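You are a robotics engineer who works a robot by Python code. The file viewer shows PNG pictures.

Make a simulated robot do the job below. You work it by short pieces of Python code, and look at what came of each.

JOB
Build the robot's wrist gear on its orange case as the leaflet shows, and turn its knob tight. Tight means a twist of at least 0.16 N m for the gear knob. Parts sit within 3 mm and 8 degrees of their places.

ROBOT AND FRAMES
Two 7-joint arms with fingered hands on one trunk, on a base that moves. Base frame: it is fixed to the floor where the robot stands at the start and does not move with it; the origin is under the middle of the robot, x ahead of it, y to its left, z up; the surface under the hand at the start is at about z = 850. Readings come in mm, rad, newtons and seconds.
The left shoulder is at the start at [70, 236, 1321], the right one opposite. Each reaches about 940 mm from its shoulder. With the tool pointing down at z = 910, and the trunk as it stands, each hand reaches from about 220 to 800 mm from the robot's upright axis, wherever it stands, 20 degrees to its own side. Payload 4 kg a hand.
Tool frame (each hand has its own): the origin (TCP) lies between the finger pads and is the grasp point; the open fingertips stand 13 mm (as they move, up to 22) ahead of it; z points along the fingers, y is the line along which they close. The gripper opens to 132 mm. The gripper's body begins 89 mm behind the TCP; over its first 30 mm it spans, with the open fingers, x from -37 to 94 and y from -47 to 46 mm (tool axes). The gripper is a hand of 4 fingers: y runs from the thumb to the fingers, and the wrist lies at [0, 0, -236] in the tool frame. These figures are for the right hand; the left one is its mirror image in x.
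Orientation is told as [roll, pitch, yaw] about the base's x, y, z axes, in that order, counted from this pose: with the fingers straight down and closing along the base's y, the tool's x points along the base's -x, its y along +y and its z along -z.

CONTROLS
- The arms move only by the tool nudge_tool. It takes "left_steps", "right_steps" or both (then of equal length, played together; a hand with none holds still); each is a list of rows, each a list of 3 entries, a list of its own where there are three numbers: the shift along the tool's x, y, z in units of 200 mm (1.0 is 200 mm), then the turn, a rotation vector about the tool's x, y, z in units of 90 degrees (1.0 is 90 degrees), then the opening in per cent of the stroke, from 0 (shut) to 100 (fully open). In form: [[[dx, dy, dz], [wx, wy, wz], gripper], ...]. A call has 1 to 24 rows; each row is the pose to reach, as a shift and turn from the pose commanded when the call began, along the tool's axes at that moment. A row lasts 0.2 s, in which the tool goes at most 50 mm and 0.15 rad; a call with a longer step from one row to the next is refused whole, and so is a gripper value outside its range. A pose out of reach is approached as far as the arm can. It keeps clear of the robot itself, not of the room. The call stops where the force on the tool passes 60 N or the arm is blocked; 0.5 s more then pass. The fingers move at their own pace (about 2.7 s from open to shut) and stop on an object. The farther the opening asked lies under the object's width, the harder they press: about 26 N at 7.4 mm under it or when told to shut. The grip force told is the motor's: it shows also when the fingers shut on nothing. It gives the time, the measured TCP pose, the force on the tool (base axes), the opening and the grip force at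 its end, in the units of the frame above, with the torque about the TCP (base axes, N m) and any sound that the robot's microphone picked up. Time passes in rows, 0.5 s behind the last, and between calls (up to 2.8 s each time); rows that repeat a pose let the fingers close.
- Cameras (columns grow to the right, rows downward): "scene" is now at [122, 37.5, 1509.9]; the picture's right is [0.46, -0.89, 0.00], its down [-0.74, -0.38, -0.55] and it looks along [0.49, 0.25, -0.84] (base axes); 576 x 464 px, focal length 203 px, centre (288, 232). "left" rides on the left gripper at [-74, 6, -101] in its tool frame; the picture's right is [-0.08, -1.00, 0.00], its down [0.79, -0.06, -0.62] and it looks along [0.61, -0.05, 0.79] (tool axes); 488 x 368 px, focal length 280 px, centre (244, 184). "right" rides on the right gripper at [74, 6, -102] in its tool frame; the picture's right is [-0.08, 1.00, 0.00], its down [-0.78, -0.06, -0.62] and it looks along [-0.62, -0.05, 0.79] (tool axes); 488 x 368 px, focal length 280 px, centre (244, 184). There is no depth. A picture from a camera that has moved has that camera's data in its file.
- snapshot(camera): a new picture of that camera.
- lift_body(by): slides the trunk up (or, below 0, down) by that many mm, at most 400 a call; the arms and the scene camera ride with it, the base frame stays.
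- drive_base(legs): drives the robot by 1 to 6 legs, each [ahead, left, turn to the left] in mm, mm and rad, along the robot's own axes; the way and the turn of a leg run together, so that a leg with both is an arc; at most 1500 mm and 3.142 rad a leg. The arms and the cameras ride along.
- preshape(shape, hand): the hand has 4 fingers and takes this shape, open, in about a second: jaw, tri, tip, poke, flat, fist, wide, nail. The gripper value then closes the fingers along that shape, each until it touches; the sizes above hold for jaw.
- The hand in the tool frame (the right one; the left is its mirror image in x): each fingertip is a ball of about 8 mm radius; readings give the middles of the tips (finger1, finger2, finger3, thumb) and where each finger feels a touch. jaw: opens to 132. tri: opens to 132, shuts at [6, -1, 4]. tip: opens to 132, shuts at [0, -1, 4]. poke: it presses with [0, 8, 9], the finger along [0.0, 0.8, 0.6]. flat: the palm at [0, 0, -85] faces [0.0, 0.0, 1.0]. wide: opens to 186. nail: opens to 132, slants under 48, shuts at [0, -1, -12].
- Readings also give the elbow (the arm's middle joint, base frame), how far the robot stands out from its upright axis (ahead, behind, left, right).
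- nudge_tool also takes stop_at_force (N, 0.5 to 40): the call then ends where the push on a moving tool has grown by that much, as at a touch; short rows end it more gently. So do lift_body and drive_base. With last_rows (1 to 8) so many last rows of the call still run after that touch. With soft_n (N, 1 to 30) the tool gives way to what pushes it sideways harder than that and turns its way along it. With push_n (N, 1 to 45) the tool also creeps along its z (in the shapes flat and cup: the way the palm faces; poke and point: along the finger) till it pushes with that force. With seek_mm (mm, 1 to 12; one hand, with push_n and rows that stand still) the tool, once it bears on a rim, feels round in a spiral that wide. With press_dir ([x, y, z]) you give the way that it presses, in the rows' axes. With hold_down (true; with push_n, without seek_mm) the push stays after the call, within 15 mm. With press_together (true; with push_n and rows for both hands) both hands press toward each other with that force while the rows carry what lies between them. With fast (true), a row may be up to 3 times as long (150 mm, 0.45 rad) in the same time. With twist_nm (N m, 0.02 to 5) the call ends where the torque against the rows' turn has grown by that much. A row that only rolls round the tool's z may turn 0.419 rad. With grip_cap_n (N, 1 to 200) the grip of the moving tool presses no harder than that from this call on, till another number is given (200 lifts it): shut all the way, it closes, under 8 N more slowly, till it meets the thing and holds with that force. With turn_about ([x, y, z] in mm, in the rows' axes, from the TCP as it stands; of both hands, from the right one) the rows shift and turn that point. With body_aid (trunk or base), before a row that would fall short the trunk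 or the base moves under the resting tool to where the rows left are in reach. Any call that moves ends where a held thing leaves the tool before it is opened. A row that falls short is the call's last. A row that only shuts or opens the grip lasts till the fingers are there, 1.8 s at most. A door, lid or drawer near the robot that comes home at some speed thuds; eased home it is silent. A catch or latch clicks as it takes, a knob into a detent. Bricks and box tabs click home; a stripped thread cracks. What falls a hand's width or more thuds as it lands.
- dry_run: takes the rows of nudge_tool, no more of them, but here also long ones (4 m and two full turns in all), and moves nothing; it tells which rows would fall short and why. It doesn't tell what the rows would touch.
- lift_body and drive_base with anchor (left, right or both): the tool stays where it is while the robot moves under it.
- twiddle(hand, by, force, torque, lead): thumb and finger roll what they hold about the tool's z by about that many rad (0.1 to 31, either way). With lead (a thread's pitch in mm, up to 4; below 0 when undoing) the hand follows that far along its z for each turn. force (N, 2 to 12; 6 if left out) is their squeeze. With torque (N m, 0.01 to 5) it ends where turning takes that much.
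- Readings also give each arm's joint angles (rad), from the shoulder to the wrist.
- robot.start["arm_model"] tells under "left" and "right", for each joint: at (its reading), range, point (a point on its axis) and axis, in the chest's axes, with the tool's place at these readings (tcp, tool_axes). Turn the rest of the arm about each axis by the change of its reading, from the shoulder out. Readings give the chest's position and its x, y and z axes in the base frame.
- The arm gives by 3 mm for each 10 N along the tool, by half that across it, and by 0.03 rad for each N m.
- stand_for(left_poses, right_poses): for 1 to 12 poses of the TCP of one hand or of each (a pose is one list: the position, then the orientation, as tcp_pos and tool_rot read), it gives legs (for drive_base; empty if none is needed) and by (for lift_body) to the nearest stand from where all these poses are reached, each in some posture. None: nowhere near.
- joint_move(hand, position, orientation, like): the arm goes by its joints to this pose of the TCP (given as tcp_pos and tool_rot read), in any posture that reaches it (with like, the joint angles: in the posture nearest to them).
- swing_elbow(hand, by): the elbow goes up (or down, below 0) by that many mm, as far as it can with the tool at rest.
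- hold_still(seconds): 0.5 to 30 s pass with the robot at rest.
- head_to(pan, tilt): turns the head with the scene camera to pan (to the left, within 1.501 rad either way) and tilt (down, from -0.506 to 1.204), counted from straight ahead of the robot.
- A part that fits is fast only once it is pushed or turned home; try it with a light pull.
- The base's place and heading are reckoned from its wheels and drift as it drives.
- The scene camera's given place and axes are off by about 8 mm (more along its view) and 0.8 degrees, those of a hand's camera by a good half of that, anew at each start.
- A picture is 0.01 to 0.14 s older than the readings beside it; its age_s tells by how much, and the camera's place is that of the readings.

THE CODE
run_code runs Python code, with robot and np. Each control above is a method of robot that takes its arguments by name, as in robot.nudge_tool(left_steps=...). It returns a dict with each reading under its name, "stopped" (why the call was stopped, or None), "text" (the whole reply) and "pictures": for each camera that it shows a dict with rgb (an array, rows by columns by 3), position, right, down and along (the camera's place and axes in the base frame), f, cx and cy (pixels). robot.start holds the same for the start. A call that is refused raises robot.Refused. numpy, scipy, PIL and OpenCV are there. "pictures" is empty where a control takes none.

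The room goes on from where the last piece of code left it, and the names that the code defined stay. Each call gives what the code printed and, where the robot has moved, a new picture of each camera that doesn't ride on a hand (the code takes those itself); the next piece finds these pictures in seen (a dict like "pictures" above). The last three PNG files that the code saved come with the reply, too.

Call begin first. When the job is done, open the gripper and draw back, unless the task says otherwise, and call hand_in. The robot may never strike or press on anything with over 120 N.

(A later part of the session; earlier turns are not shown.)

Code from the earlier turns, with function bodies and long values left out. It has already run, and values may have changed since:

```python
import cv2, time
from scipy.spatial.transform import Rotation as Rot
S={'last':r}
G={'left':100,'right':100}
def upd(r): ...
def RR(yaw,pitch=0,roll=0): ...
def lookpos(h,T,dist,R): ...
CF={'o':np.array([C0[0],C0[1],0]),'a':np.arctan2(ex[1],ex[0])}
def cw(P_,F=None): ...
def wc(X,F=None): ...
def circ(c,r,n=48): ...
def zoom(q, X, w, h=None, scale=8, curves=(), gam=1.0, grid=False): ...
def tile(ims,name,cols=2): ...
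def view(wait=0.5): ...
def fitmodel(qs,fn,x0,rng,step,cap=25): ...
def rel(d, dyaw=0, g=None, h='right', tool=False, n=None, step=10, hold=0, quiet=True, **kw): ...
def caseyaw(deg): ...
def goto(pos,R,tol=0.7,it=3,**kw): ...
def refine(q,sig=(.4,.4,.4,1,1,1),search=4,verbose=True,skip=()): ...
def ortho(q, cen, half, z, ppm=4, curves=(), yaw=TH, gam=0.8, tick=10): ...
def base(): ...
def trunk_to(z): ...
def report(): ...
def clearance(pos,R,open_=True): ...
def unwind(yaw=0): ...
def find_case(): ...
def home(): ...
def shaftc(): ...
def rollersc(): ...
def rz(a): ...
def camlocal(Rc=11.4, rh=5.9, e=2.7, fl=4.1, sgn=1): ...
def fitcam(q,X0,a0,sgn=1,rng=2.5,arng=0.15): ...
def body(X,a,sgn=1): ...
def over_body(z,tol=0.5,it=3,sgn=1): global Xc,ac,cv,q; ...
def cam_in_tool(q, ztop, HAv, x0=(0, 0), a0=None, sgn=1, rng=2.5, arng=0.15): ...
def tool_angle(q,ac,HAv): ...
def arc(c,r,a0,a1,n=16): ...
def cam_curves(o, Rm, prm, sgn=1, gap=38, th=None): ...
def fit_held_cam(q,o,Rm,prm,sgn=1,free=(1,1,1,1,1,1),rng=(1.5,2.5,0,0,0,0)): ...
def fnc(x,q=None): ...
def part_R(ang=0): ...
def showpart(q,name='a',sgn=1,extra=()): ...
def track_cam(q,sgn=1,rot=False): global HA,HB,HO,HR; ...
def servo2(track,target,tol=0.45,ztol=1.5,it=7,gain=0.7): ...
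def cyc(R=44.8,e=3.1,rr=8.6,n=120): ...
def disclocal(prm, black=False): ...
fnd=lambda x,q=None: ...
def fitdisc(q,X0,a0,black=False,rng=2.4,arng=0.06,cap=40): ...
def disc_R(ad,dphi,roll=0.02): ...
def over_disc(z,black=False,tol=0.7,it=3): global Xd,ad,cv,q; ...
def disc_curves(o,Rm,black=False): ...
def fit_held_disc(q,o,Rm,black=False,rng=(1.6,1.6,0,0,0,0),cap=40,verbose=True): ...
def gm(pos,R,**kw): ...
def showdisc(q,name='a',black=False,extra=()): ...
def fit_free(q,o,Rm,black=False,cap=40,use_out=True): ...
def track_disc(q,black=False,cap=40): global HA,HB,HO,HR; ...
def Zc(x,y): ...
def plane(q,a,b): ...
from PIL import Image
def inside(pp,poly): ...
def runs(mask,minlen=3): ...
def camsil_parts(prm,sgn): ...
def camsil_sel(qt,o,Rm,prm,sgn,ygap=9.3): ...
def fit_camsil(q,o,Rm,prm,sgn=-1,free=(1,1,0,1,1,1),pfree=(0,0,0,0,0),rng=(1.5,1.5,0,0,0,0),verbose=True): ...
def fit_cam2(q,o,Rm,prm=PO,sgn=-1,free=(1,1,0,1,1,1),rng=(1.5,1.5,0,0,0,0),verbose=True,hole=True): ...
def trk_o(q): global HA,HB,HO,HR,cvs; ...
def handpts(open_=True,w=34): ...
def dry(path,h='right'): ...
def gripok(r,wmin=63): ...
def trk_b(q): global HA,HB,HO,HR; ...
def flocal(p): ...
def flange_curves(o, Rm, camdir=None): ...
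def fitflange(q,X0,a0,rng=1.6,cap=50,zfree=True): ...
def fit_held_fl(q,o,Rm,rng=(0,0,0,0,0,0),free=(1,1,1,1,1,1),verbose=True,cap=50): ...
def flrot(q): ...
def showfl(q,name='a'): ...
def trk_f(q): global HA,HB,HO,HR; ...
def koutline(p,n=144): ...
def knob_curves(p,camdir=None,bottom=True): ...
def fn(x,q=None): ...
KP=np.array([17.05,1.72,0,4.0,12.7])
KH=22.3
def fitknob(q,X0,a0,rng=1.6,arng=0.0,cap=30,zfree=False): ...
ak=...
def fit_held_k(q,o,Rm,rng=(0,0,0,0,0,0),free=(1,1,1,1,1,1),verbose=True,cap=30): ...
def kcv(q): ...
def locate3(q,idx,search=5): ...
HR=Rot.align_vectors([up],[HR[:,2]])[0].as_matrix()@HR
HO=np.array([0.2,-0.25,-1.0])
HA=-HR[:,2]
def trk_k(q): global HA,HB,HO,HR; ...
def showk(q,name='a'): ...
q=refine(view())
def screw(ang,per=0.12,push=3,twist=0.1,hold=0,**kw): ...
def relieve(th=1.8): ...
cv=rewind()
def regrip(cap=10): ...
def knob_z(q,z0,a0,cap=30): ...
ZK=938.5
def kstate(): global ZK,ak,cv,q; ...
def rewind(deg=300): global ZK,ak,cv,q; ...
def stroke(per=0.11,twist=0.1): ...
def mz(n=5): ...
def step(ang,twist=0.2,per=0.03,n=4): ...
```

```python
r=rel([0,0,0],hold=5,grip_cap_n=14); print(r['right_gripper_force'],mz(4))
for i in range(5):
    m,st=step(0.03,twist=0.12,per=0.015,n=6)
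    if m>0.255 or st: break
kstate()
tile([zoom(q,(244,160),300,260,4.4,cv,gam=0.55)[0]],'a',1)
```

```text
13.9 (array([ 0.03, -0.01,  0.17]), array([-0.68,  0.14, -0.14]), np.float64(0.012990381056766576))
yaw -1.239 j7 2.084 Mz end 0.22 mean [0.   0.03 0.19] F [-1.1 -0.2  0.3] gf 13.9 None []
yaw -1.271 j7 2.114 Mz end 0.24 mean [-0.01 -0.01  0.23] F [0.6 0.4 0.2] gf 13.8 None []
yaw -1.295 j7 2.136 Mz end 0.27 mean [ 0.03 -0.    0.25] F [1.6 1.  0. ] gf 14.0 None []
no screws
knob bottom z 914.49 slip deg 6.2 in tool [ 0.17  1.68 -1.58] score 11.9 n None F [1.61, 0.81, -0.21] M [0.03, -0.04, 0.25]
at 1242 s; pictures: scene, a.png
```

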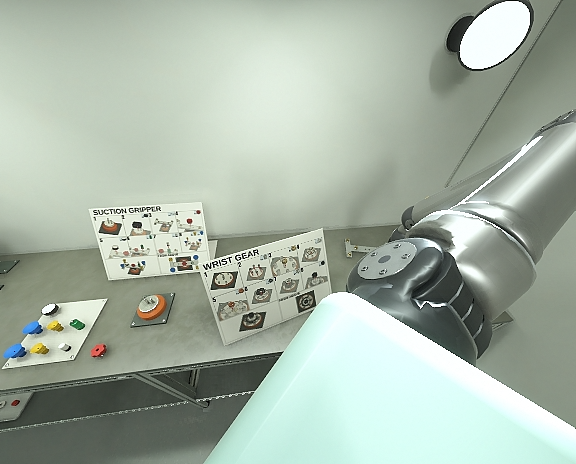

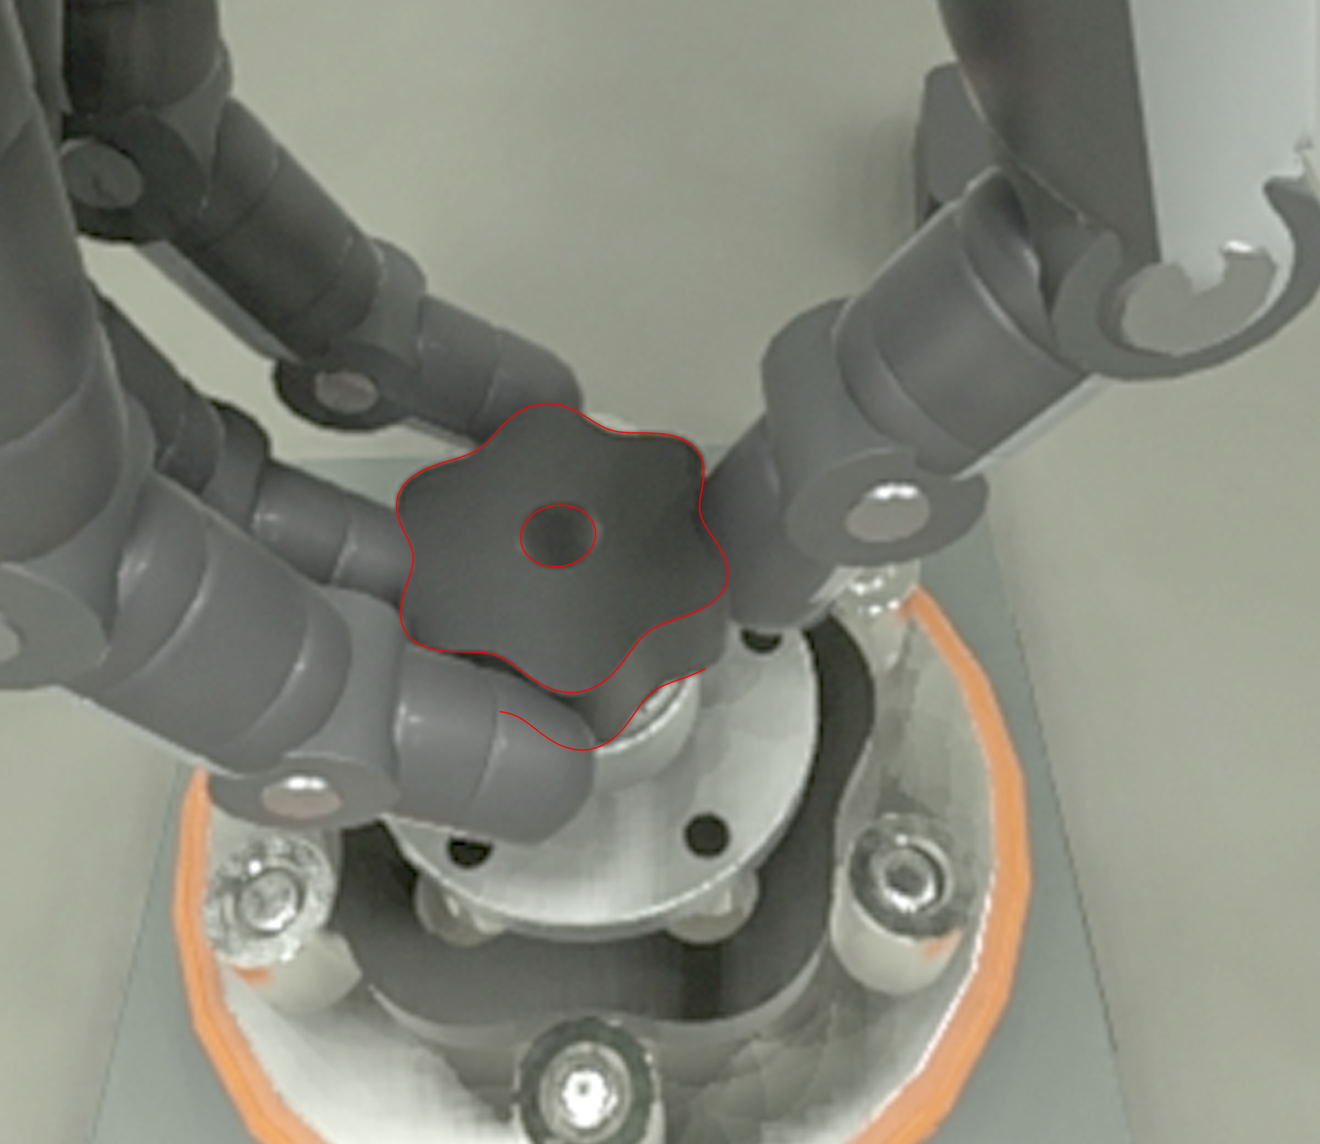

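```python
m,st=step(0.028,twist=0.12,per=0.014,n=6)
kstate(); ak_t=ak
r=rel([0,0,0],g=55,hold=5,quiet=False); assert not r.get('right_touch')
print('free',mz(5)); kstate(); print('knob turned on release',np.degrees(ak-ak_t))
r=rel([0,0,55],step=12); assert not r['stopped']
goto(cw([0,0,1000]),RR(caseyaw(10)),it=0)
Rl=RR(caseyaw(90),-0.7)
pos=lookpos('right',cw([0,0,912]),205,Rl); print(wc(pos),clearance(pos,Rl,False))
goto(pos+[0,0,55],Rl,it=0,step=20)
goto(pos,Rl,it=0,step=15); report()
q=refine(view())
X_,a_,s_,cv=fitflange(q,cw([0,0,901]),CF['a']); print('flange',wc(X_),np.degrees(a_-CF['a']),s_)
tile([zoom(q,cw([0,0,905]),190,120,7,[],gam=0.6)[0]],'a',1)
```

```text
yaw -1.326 j7 2.169 Mz end 0.27 mean [ 0.01 -0.01  0.27] F [ 1.9  1.1 -0.2] gf 14.3 None []
no screws
knob bottom z 913.65 slip deg 6.3 in tool [-0.14  1.65 -1.02] score 11.3 n None F [2.22, 1.07, 0.12] M [0.02, -0.02, 0.29]
right t 1248.6 pos [513.8, -151.5, 935.1] rot [0.024, -0.012, -1.335] F [0.0, 0.9, 0.1] M [-0.02, 0.02, 0.0] w 72.6 gf 0.1 stop None
   | right joints allow a turn about the tool's z of: [0.873, -5.411]
free (array([0.01, 0.01, 0.  ]), array([ 0.09,  0.02, -0.05]), np.float64(0.01414213562373095))
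knob bottom z 914.58 slip deg 6.7 in tool [ 0.41  2.35 -1.13] score 17.1 n 2 F [0.42, 0.0, 0.43] M [0.04, 0.02, -0.01]
knob turned on release -0.18675074639716588
[ 78.87  -3.71 924.36] {'leaf': 247, 'leaf2': 741, 'wall': 323, 'rwall': 161, 'table': 47}
tcp [ 499.05 -345.29  927.7 ] q [ 1.42  2.04 -2.57  1.12 -0.3   1.16 -1.31] elbow [ 335.3  -338.89 1385.  ] {'leaf': 395, 'wall': 338, 'rwall': 164} {'leaf': 248, 'leaf2': 742, 'wall': 322, 'rwall': 160, 'table': 50} chest 1386.2
screws [1] res 0.03 shift [-0.61 -0.18 -0.38]
flange [ -0.95  -0.4  901.07] 0.7749864849101384 20.598723261629655
at 1262 s; pictures: scene, a.png
```

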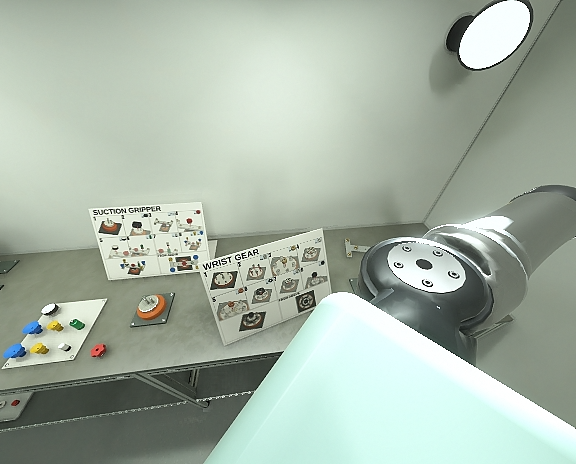

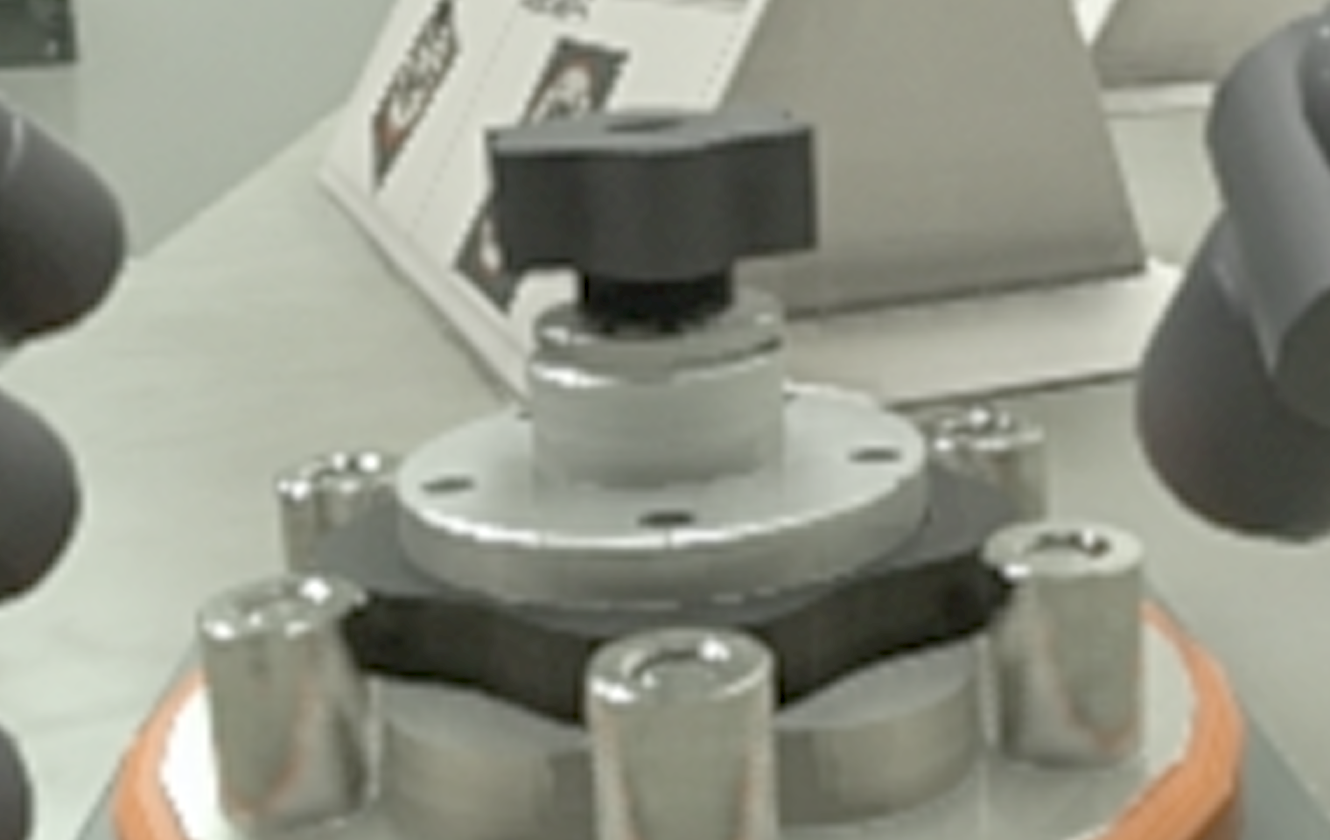

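```python
Xk_,a_k,s_,cvk=fitknob(q,X_*[1,1,0]+[0,0,936],ak,rng=0.8,zfree=True); print(wc(Xk_),s_)
zk,a_k,s_,cvk,Xk_=knob_z(q,936,ak); print('top',zk,s_,'above plate',zk-X_[2])
c0=X_*[1,1,0]
ex=[(circ(c0+[0,0,X_[2]+11.7],13.95),1),(circ(c0+[0,0,zk-KH],13.3),3),(circ(c0+[0,0,zk-KH+1.6],13.3),2)]
tile([zoom(q,cw([0,0,918]),62,62,11,[],gam=0.7)[0],zoom(q,cw([0,0,918]),62,62,11,cvk+ex,gam=0.7)[0]],'a',2)
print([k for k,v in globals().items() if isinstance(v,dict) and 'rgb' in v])
import os; print([f for f in os.listdir('.') if f.endswith('.png')])
```

```text
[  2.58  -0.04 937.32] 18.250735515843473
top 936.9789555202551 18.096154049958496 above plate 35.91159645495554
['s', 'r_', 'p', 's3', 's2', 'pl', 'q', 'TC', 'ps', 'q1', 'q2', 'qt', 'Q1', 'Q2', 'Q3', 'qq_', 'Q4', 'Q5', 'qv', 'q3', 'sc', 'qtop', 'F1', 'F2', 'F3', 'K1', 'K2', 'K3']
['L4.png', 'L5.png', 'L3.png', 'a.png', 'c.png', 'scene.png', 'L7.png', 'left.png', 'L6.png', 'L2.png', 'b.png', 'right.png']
at 1262 s; pictures: a.png
```

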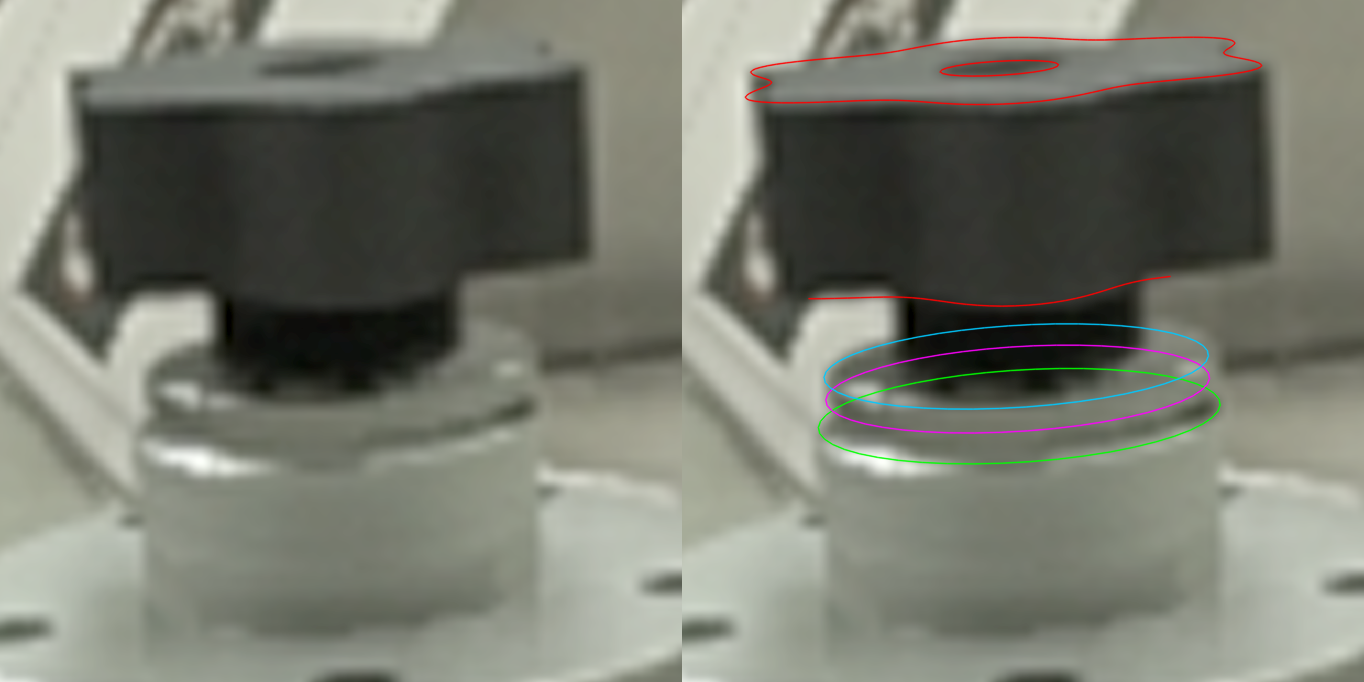

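View /L7.png

```text
The path /L7.png does not exist. Please provide a valid path.
```

```python
print(os.getcwd())
for f in ['L2','L3','L4','L5','L6','L7']: print(f,Image.open(f+'.png').size)
ims=[Image.open(f+'.png').convert('RGB') for f in ['L2','L3','L4','L5','L6','L7']]
W=Image.new('RGB',(1500,1000),'white')
for i,im in enumerate(ims):
    im=im.copy(); im.thumbnail((500,500)); W.paste(im,((i%3)*500,(i//3)*500))
W.save('a.png')
```

```text
/workdir/runs/start0
L2 (1464, 1104)
L3 (1464, 1104)
L4 (1464, 1104)
L5 (1464, 1104)
L6 (1464, 1104)
L7 (1464, 1104)
at 1262 s; pictures: a.png
```

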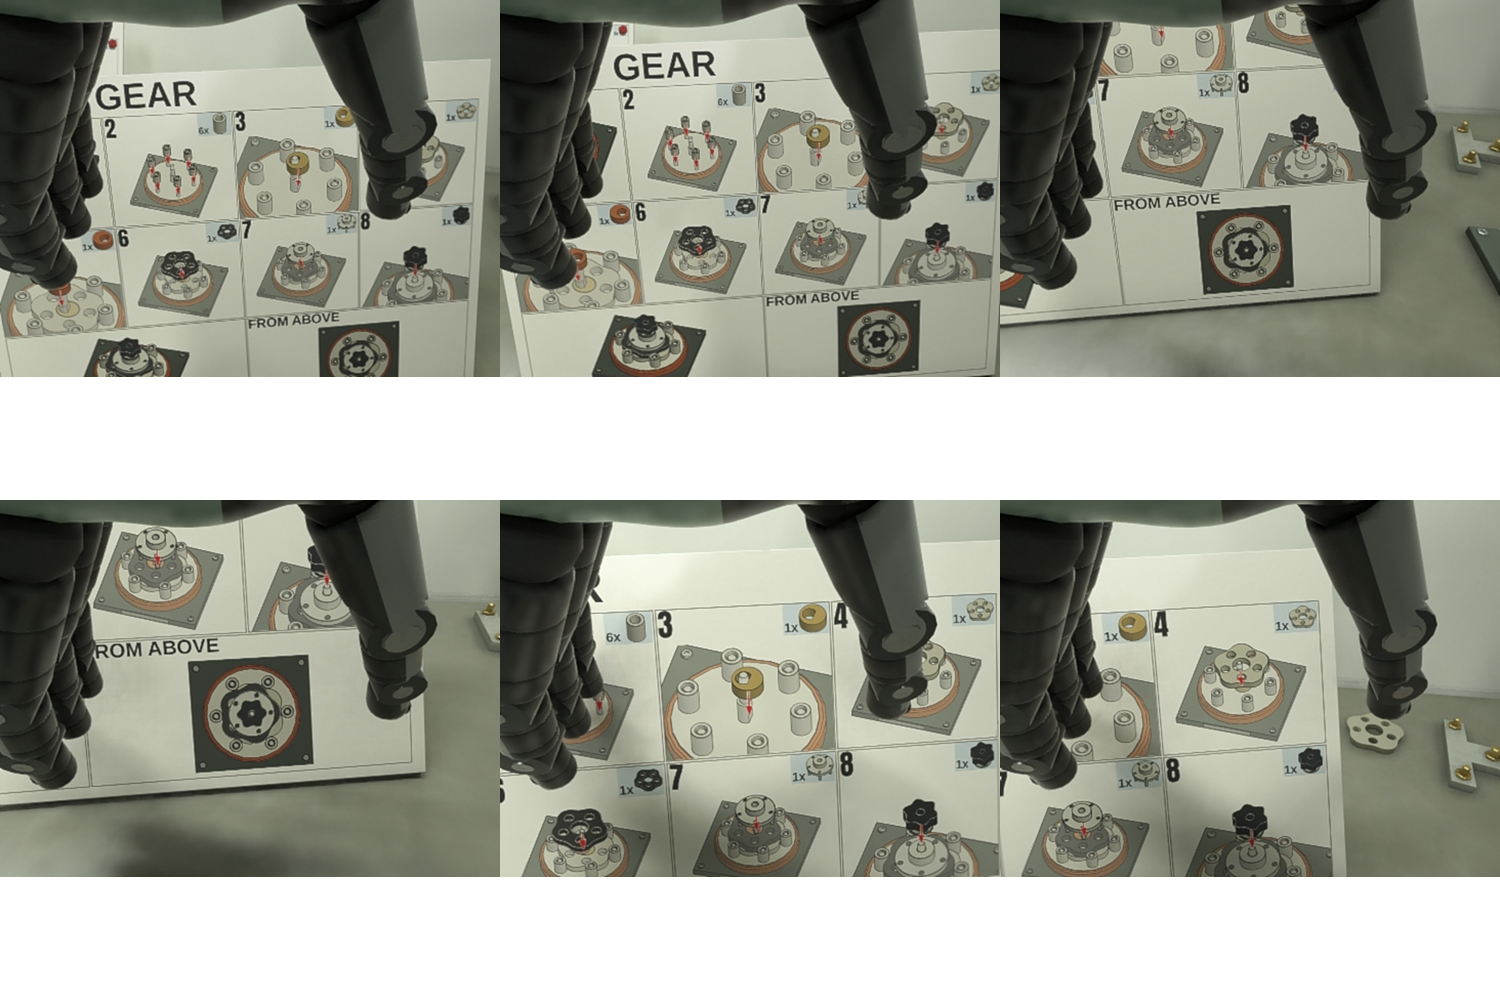

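```python
rel([0,0,80],step=20)
goto(cw([10,0,1020]),RR(caseyaw(20)),it=0)
rel([0,0,0],g=100,hold=3,grip_cap_n=200)
Rl=RR(caseyaw(0),0.25); pos=lookpos('right',cw([0,0,900]),250,Rl)
gm(pos,Rl); report()
q=refine(view())
X_,a_,s_,cv=fitflange(q,cw([0,0,901.2]),CF['a'],zfree=False); print('flange',wc(X_),np.degrees(a_-CF['a']),s_)
im=ortho(q,cw([0,0,0]),80,895,ppm=4.3,yaw=caseyaw(0),gam=0.8)[0]
L=np.array(Image.open('L5.png').convert('RGB'))
src=np.float32([[190,163],[308,154],[313,260],[196,273]])*1464/500
Lw=cv2.warpPerspective(L,cv2.getPerspectiveTransform(src,np.float32([[20,40],[668,40],[668,648],[20,648]])),(im.shape[1],im.shape[0]),flags=cv2.INTER_CUBIC)
tile([im,np.clip((Lw/255.)**0.7*255,0,255).astype(np.uint8)],'a',2)
```

```text
tcp [ 448.13 -262.3  1011.5 ] q [ 1.03  2.22 -1.69  2.01 -1.16  0.2   0.55] elbow [ 305.63 -331.84 1482.4 ] {'leaf': 235, 'wall': 317, 'rwall': 326} {'leaf': 139, 'leaf2': 624, 'wall': 331, 'rwall': 370, 'table': 142} chest 1389.8
screws [0, 1, 2, 3] res 0.21 shift [-0.3   0.07 -0.02]
flange [  0.25  -0.53 901.2 ] 1.1409902279279007 22.596203371281987
at 1269 s; pictures: scene, a.png
```

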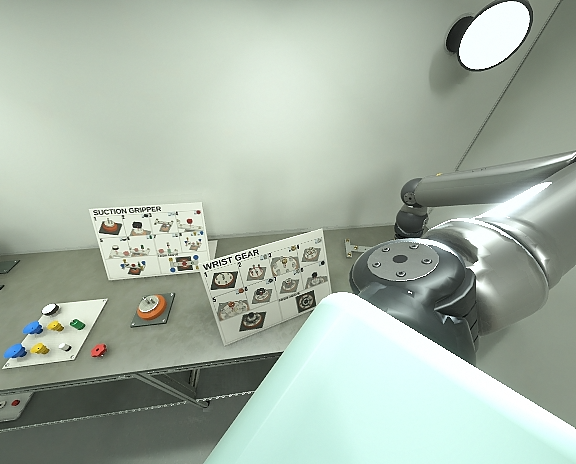

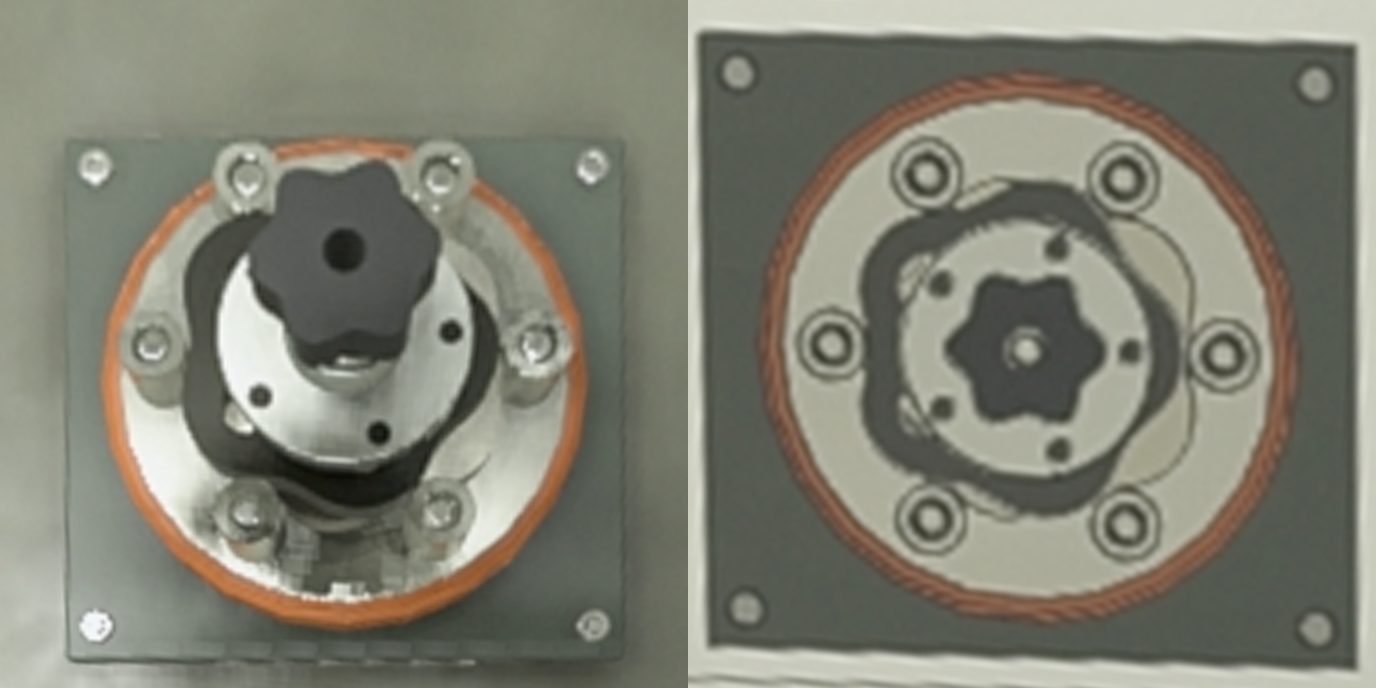

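```python
zk,a_k,s_,cvk,Xk_=knob_z(q,936.5,ak); print('knob',wc(Xk_),'lobe angle',(np.degrees(a_k-CF['a'])+30)%60-30,s_)
print('earlier',(np.degrees(ak-CF['a'])+30)%60-30)
tile([zoom(q,cw([0,0,915]),170,170,6,cvk+[(c,1) for c in rollersc()],gam=0.7)[0]],'a',1)
```

```text
knob [  0.15   0.   937.69] lobe angle 6.091407386220112 19.822576977494425
earlier 6.220767282449515
at 1269 s; pictures: a.png
```

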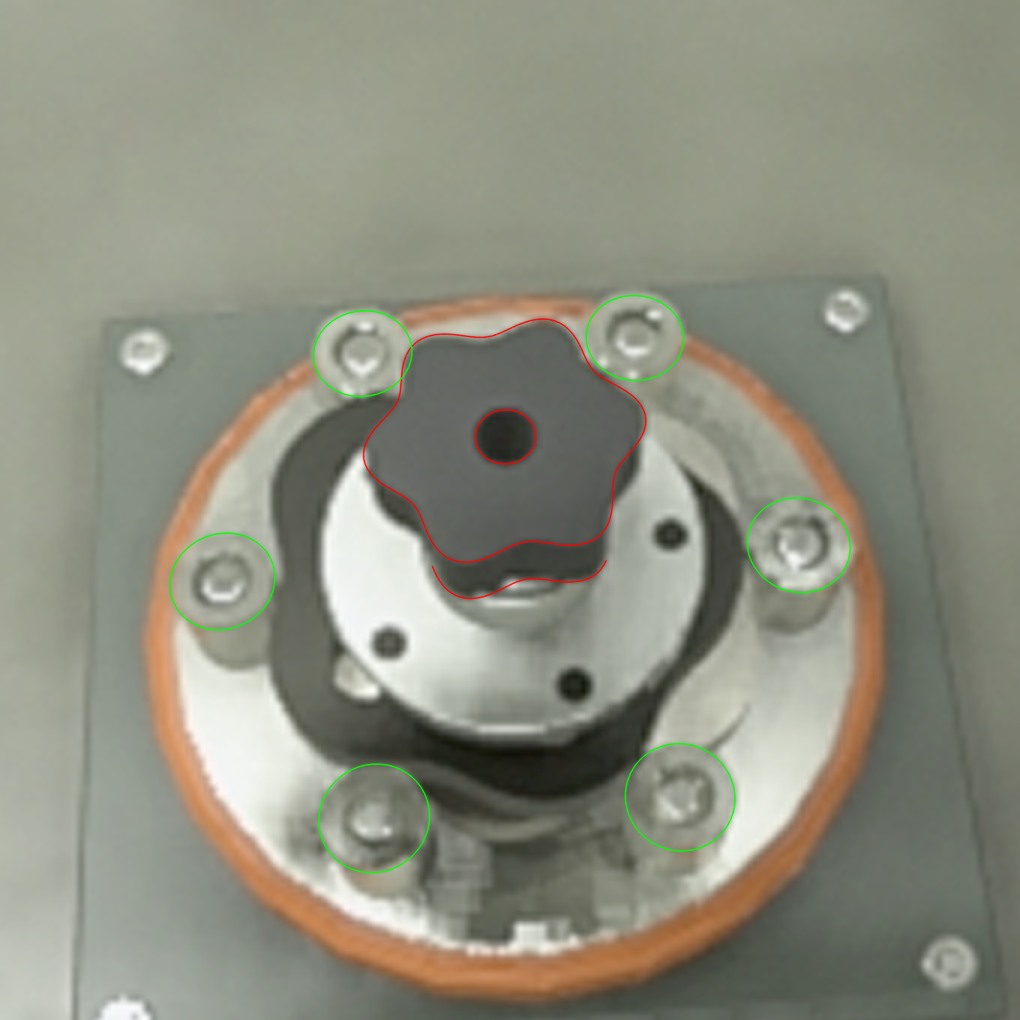

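```python
gm(cw([0,-20,1090]),RR(caseyaw(0))); report()
trunk_to(1450)
upd(robot.drive_base(legs=[[-110.0,110.0,0.0]])); print(base(),S['last']['stopped']); report()
upd(robot.head_to(pan=-0.85,tilt=0.62))
sc=robot.snapshot(camera='scene')['pictures']['scene']
Image.fromarray(sc['rgb'][150:400,:]).resize((1440,625),Image.BICUBIC).save('b.png')
q=view(); tile([zoom(q,(244,184),488,368,2.4,[],gam=0.8)[0]],'a',1)
print(S['last']['right_width'],S['last']['left_width'],S['last']['right_mean force'])
```

```text
tcp [ 481.4 -263.2 1090. ] q [ 1.07  2.46 -1.5   2.16 -1.15  0.17  0.54] elbow [ 228.87 -336.37 1507.3 ] {'leaf': 294, 'wall': 355, 'rwall': 322} {'leaf': 160, 'leaf2': 633, 'wall': 353, 'rwall': 369, 'table': 226} chest 1388.6
(np.float64(-154.14010561651162), np.float64(108.3450239071602), np.float64(0.7810354353115838)) None
tcp [ 329.13 -262.17 1151.  ] q [ 1.09  2.46 -1.49  2.16 -1.16  0.17  0.54] elbow [  78.54 -339.79 1571.8 ] {'leaf': 418, 'wall': 507, 'rwall': 320} {'leaf': 284, 'leaf2': 720, 'wall': 505, 'rwall': 370, 'table': 287} chest 1449.7
131.8 132.1 [0.25, 0.47, -0.37]
at 1275 s; pictures: scene, b.png, a.png
```

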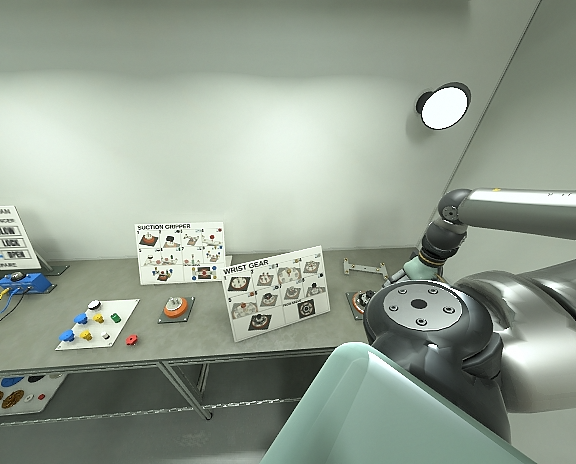

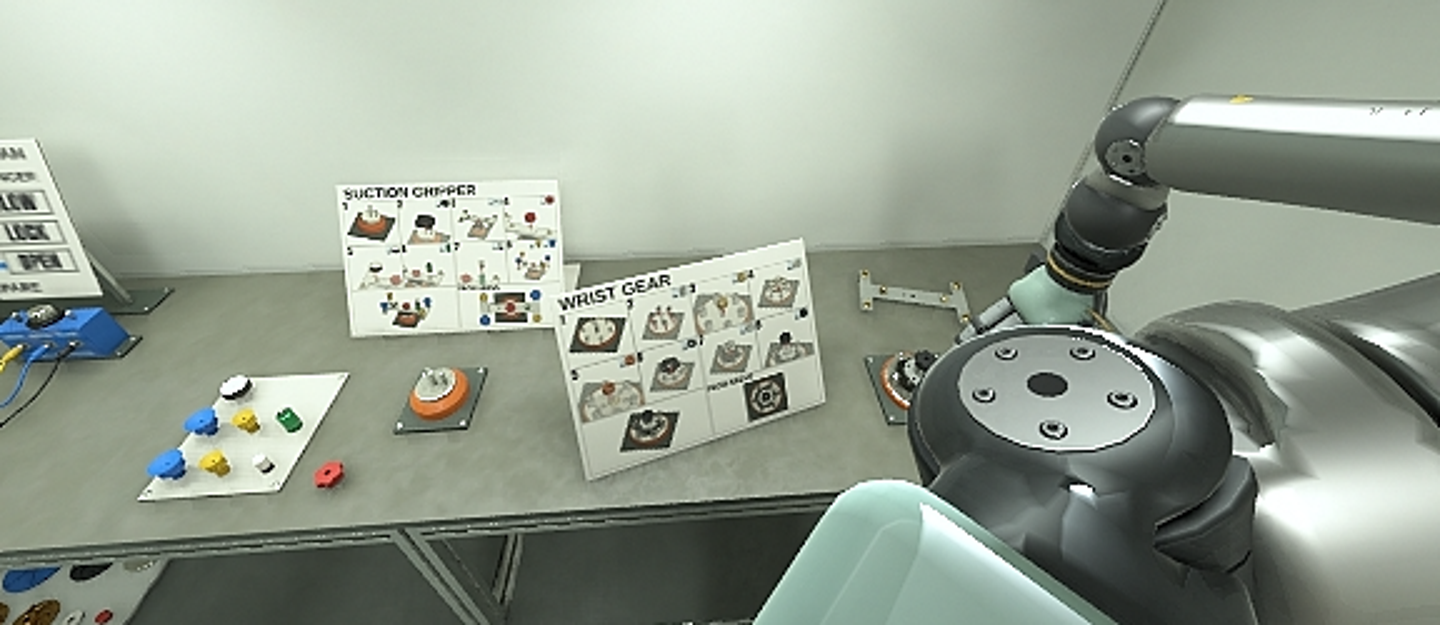

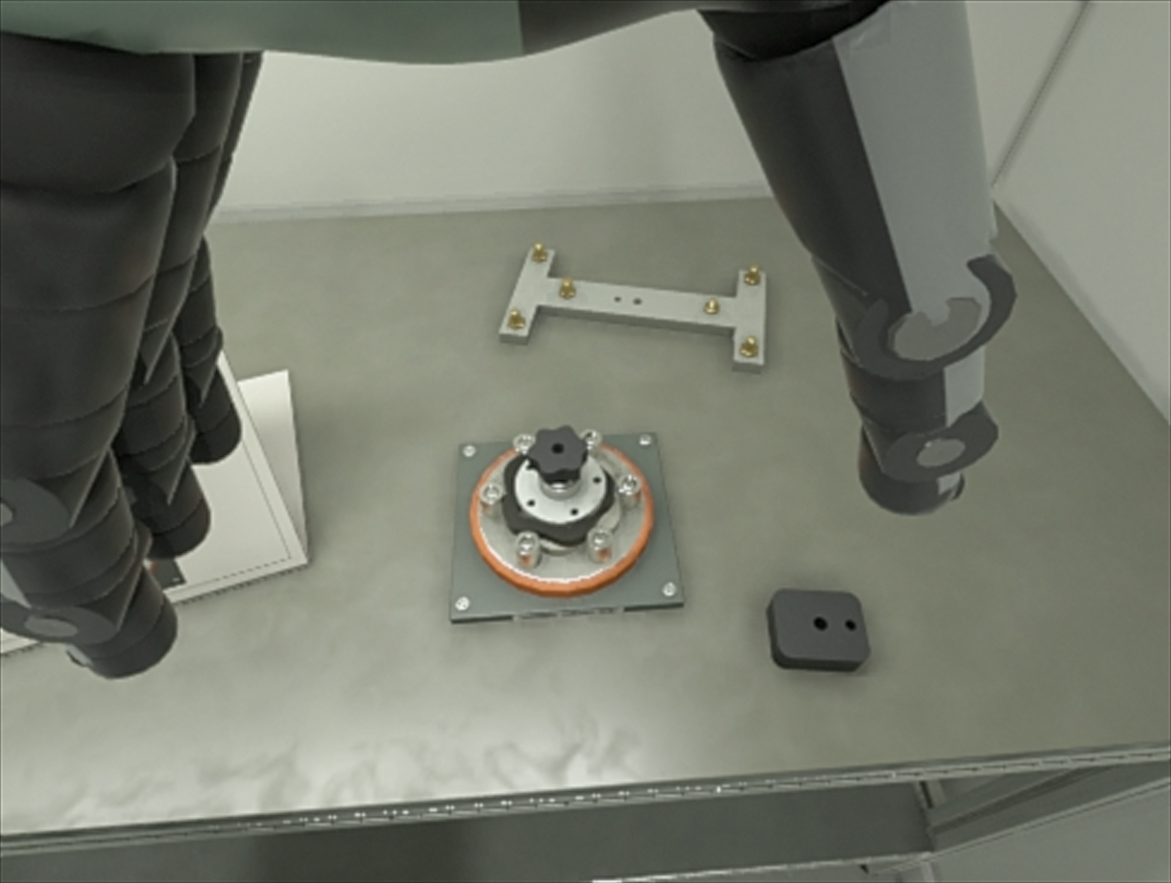

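Request:
hand_in()

```text
Handed in.
```

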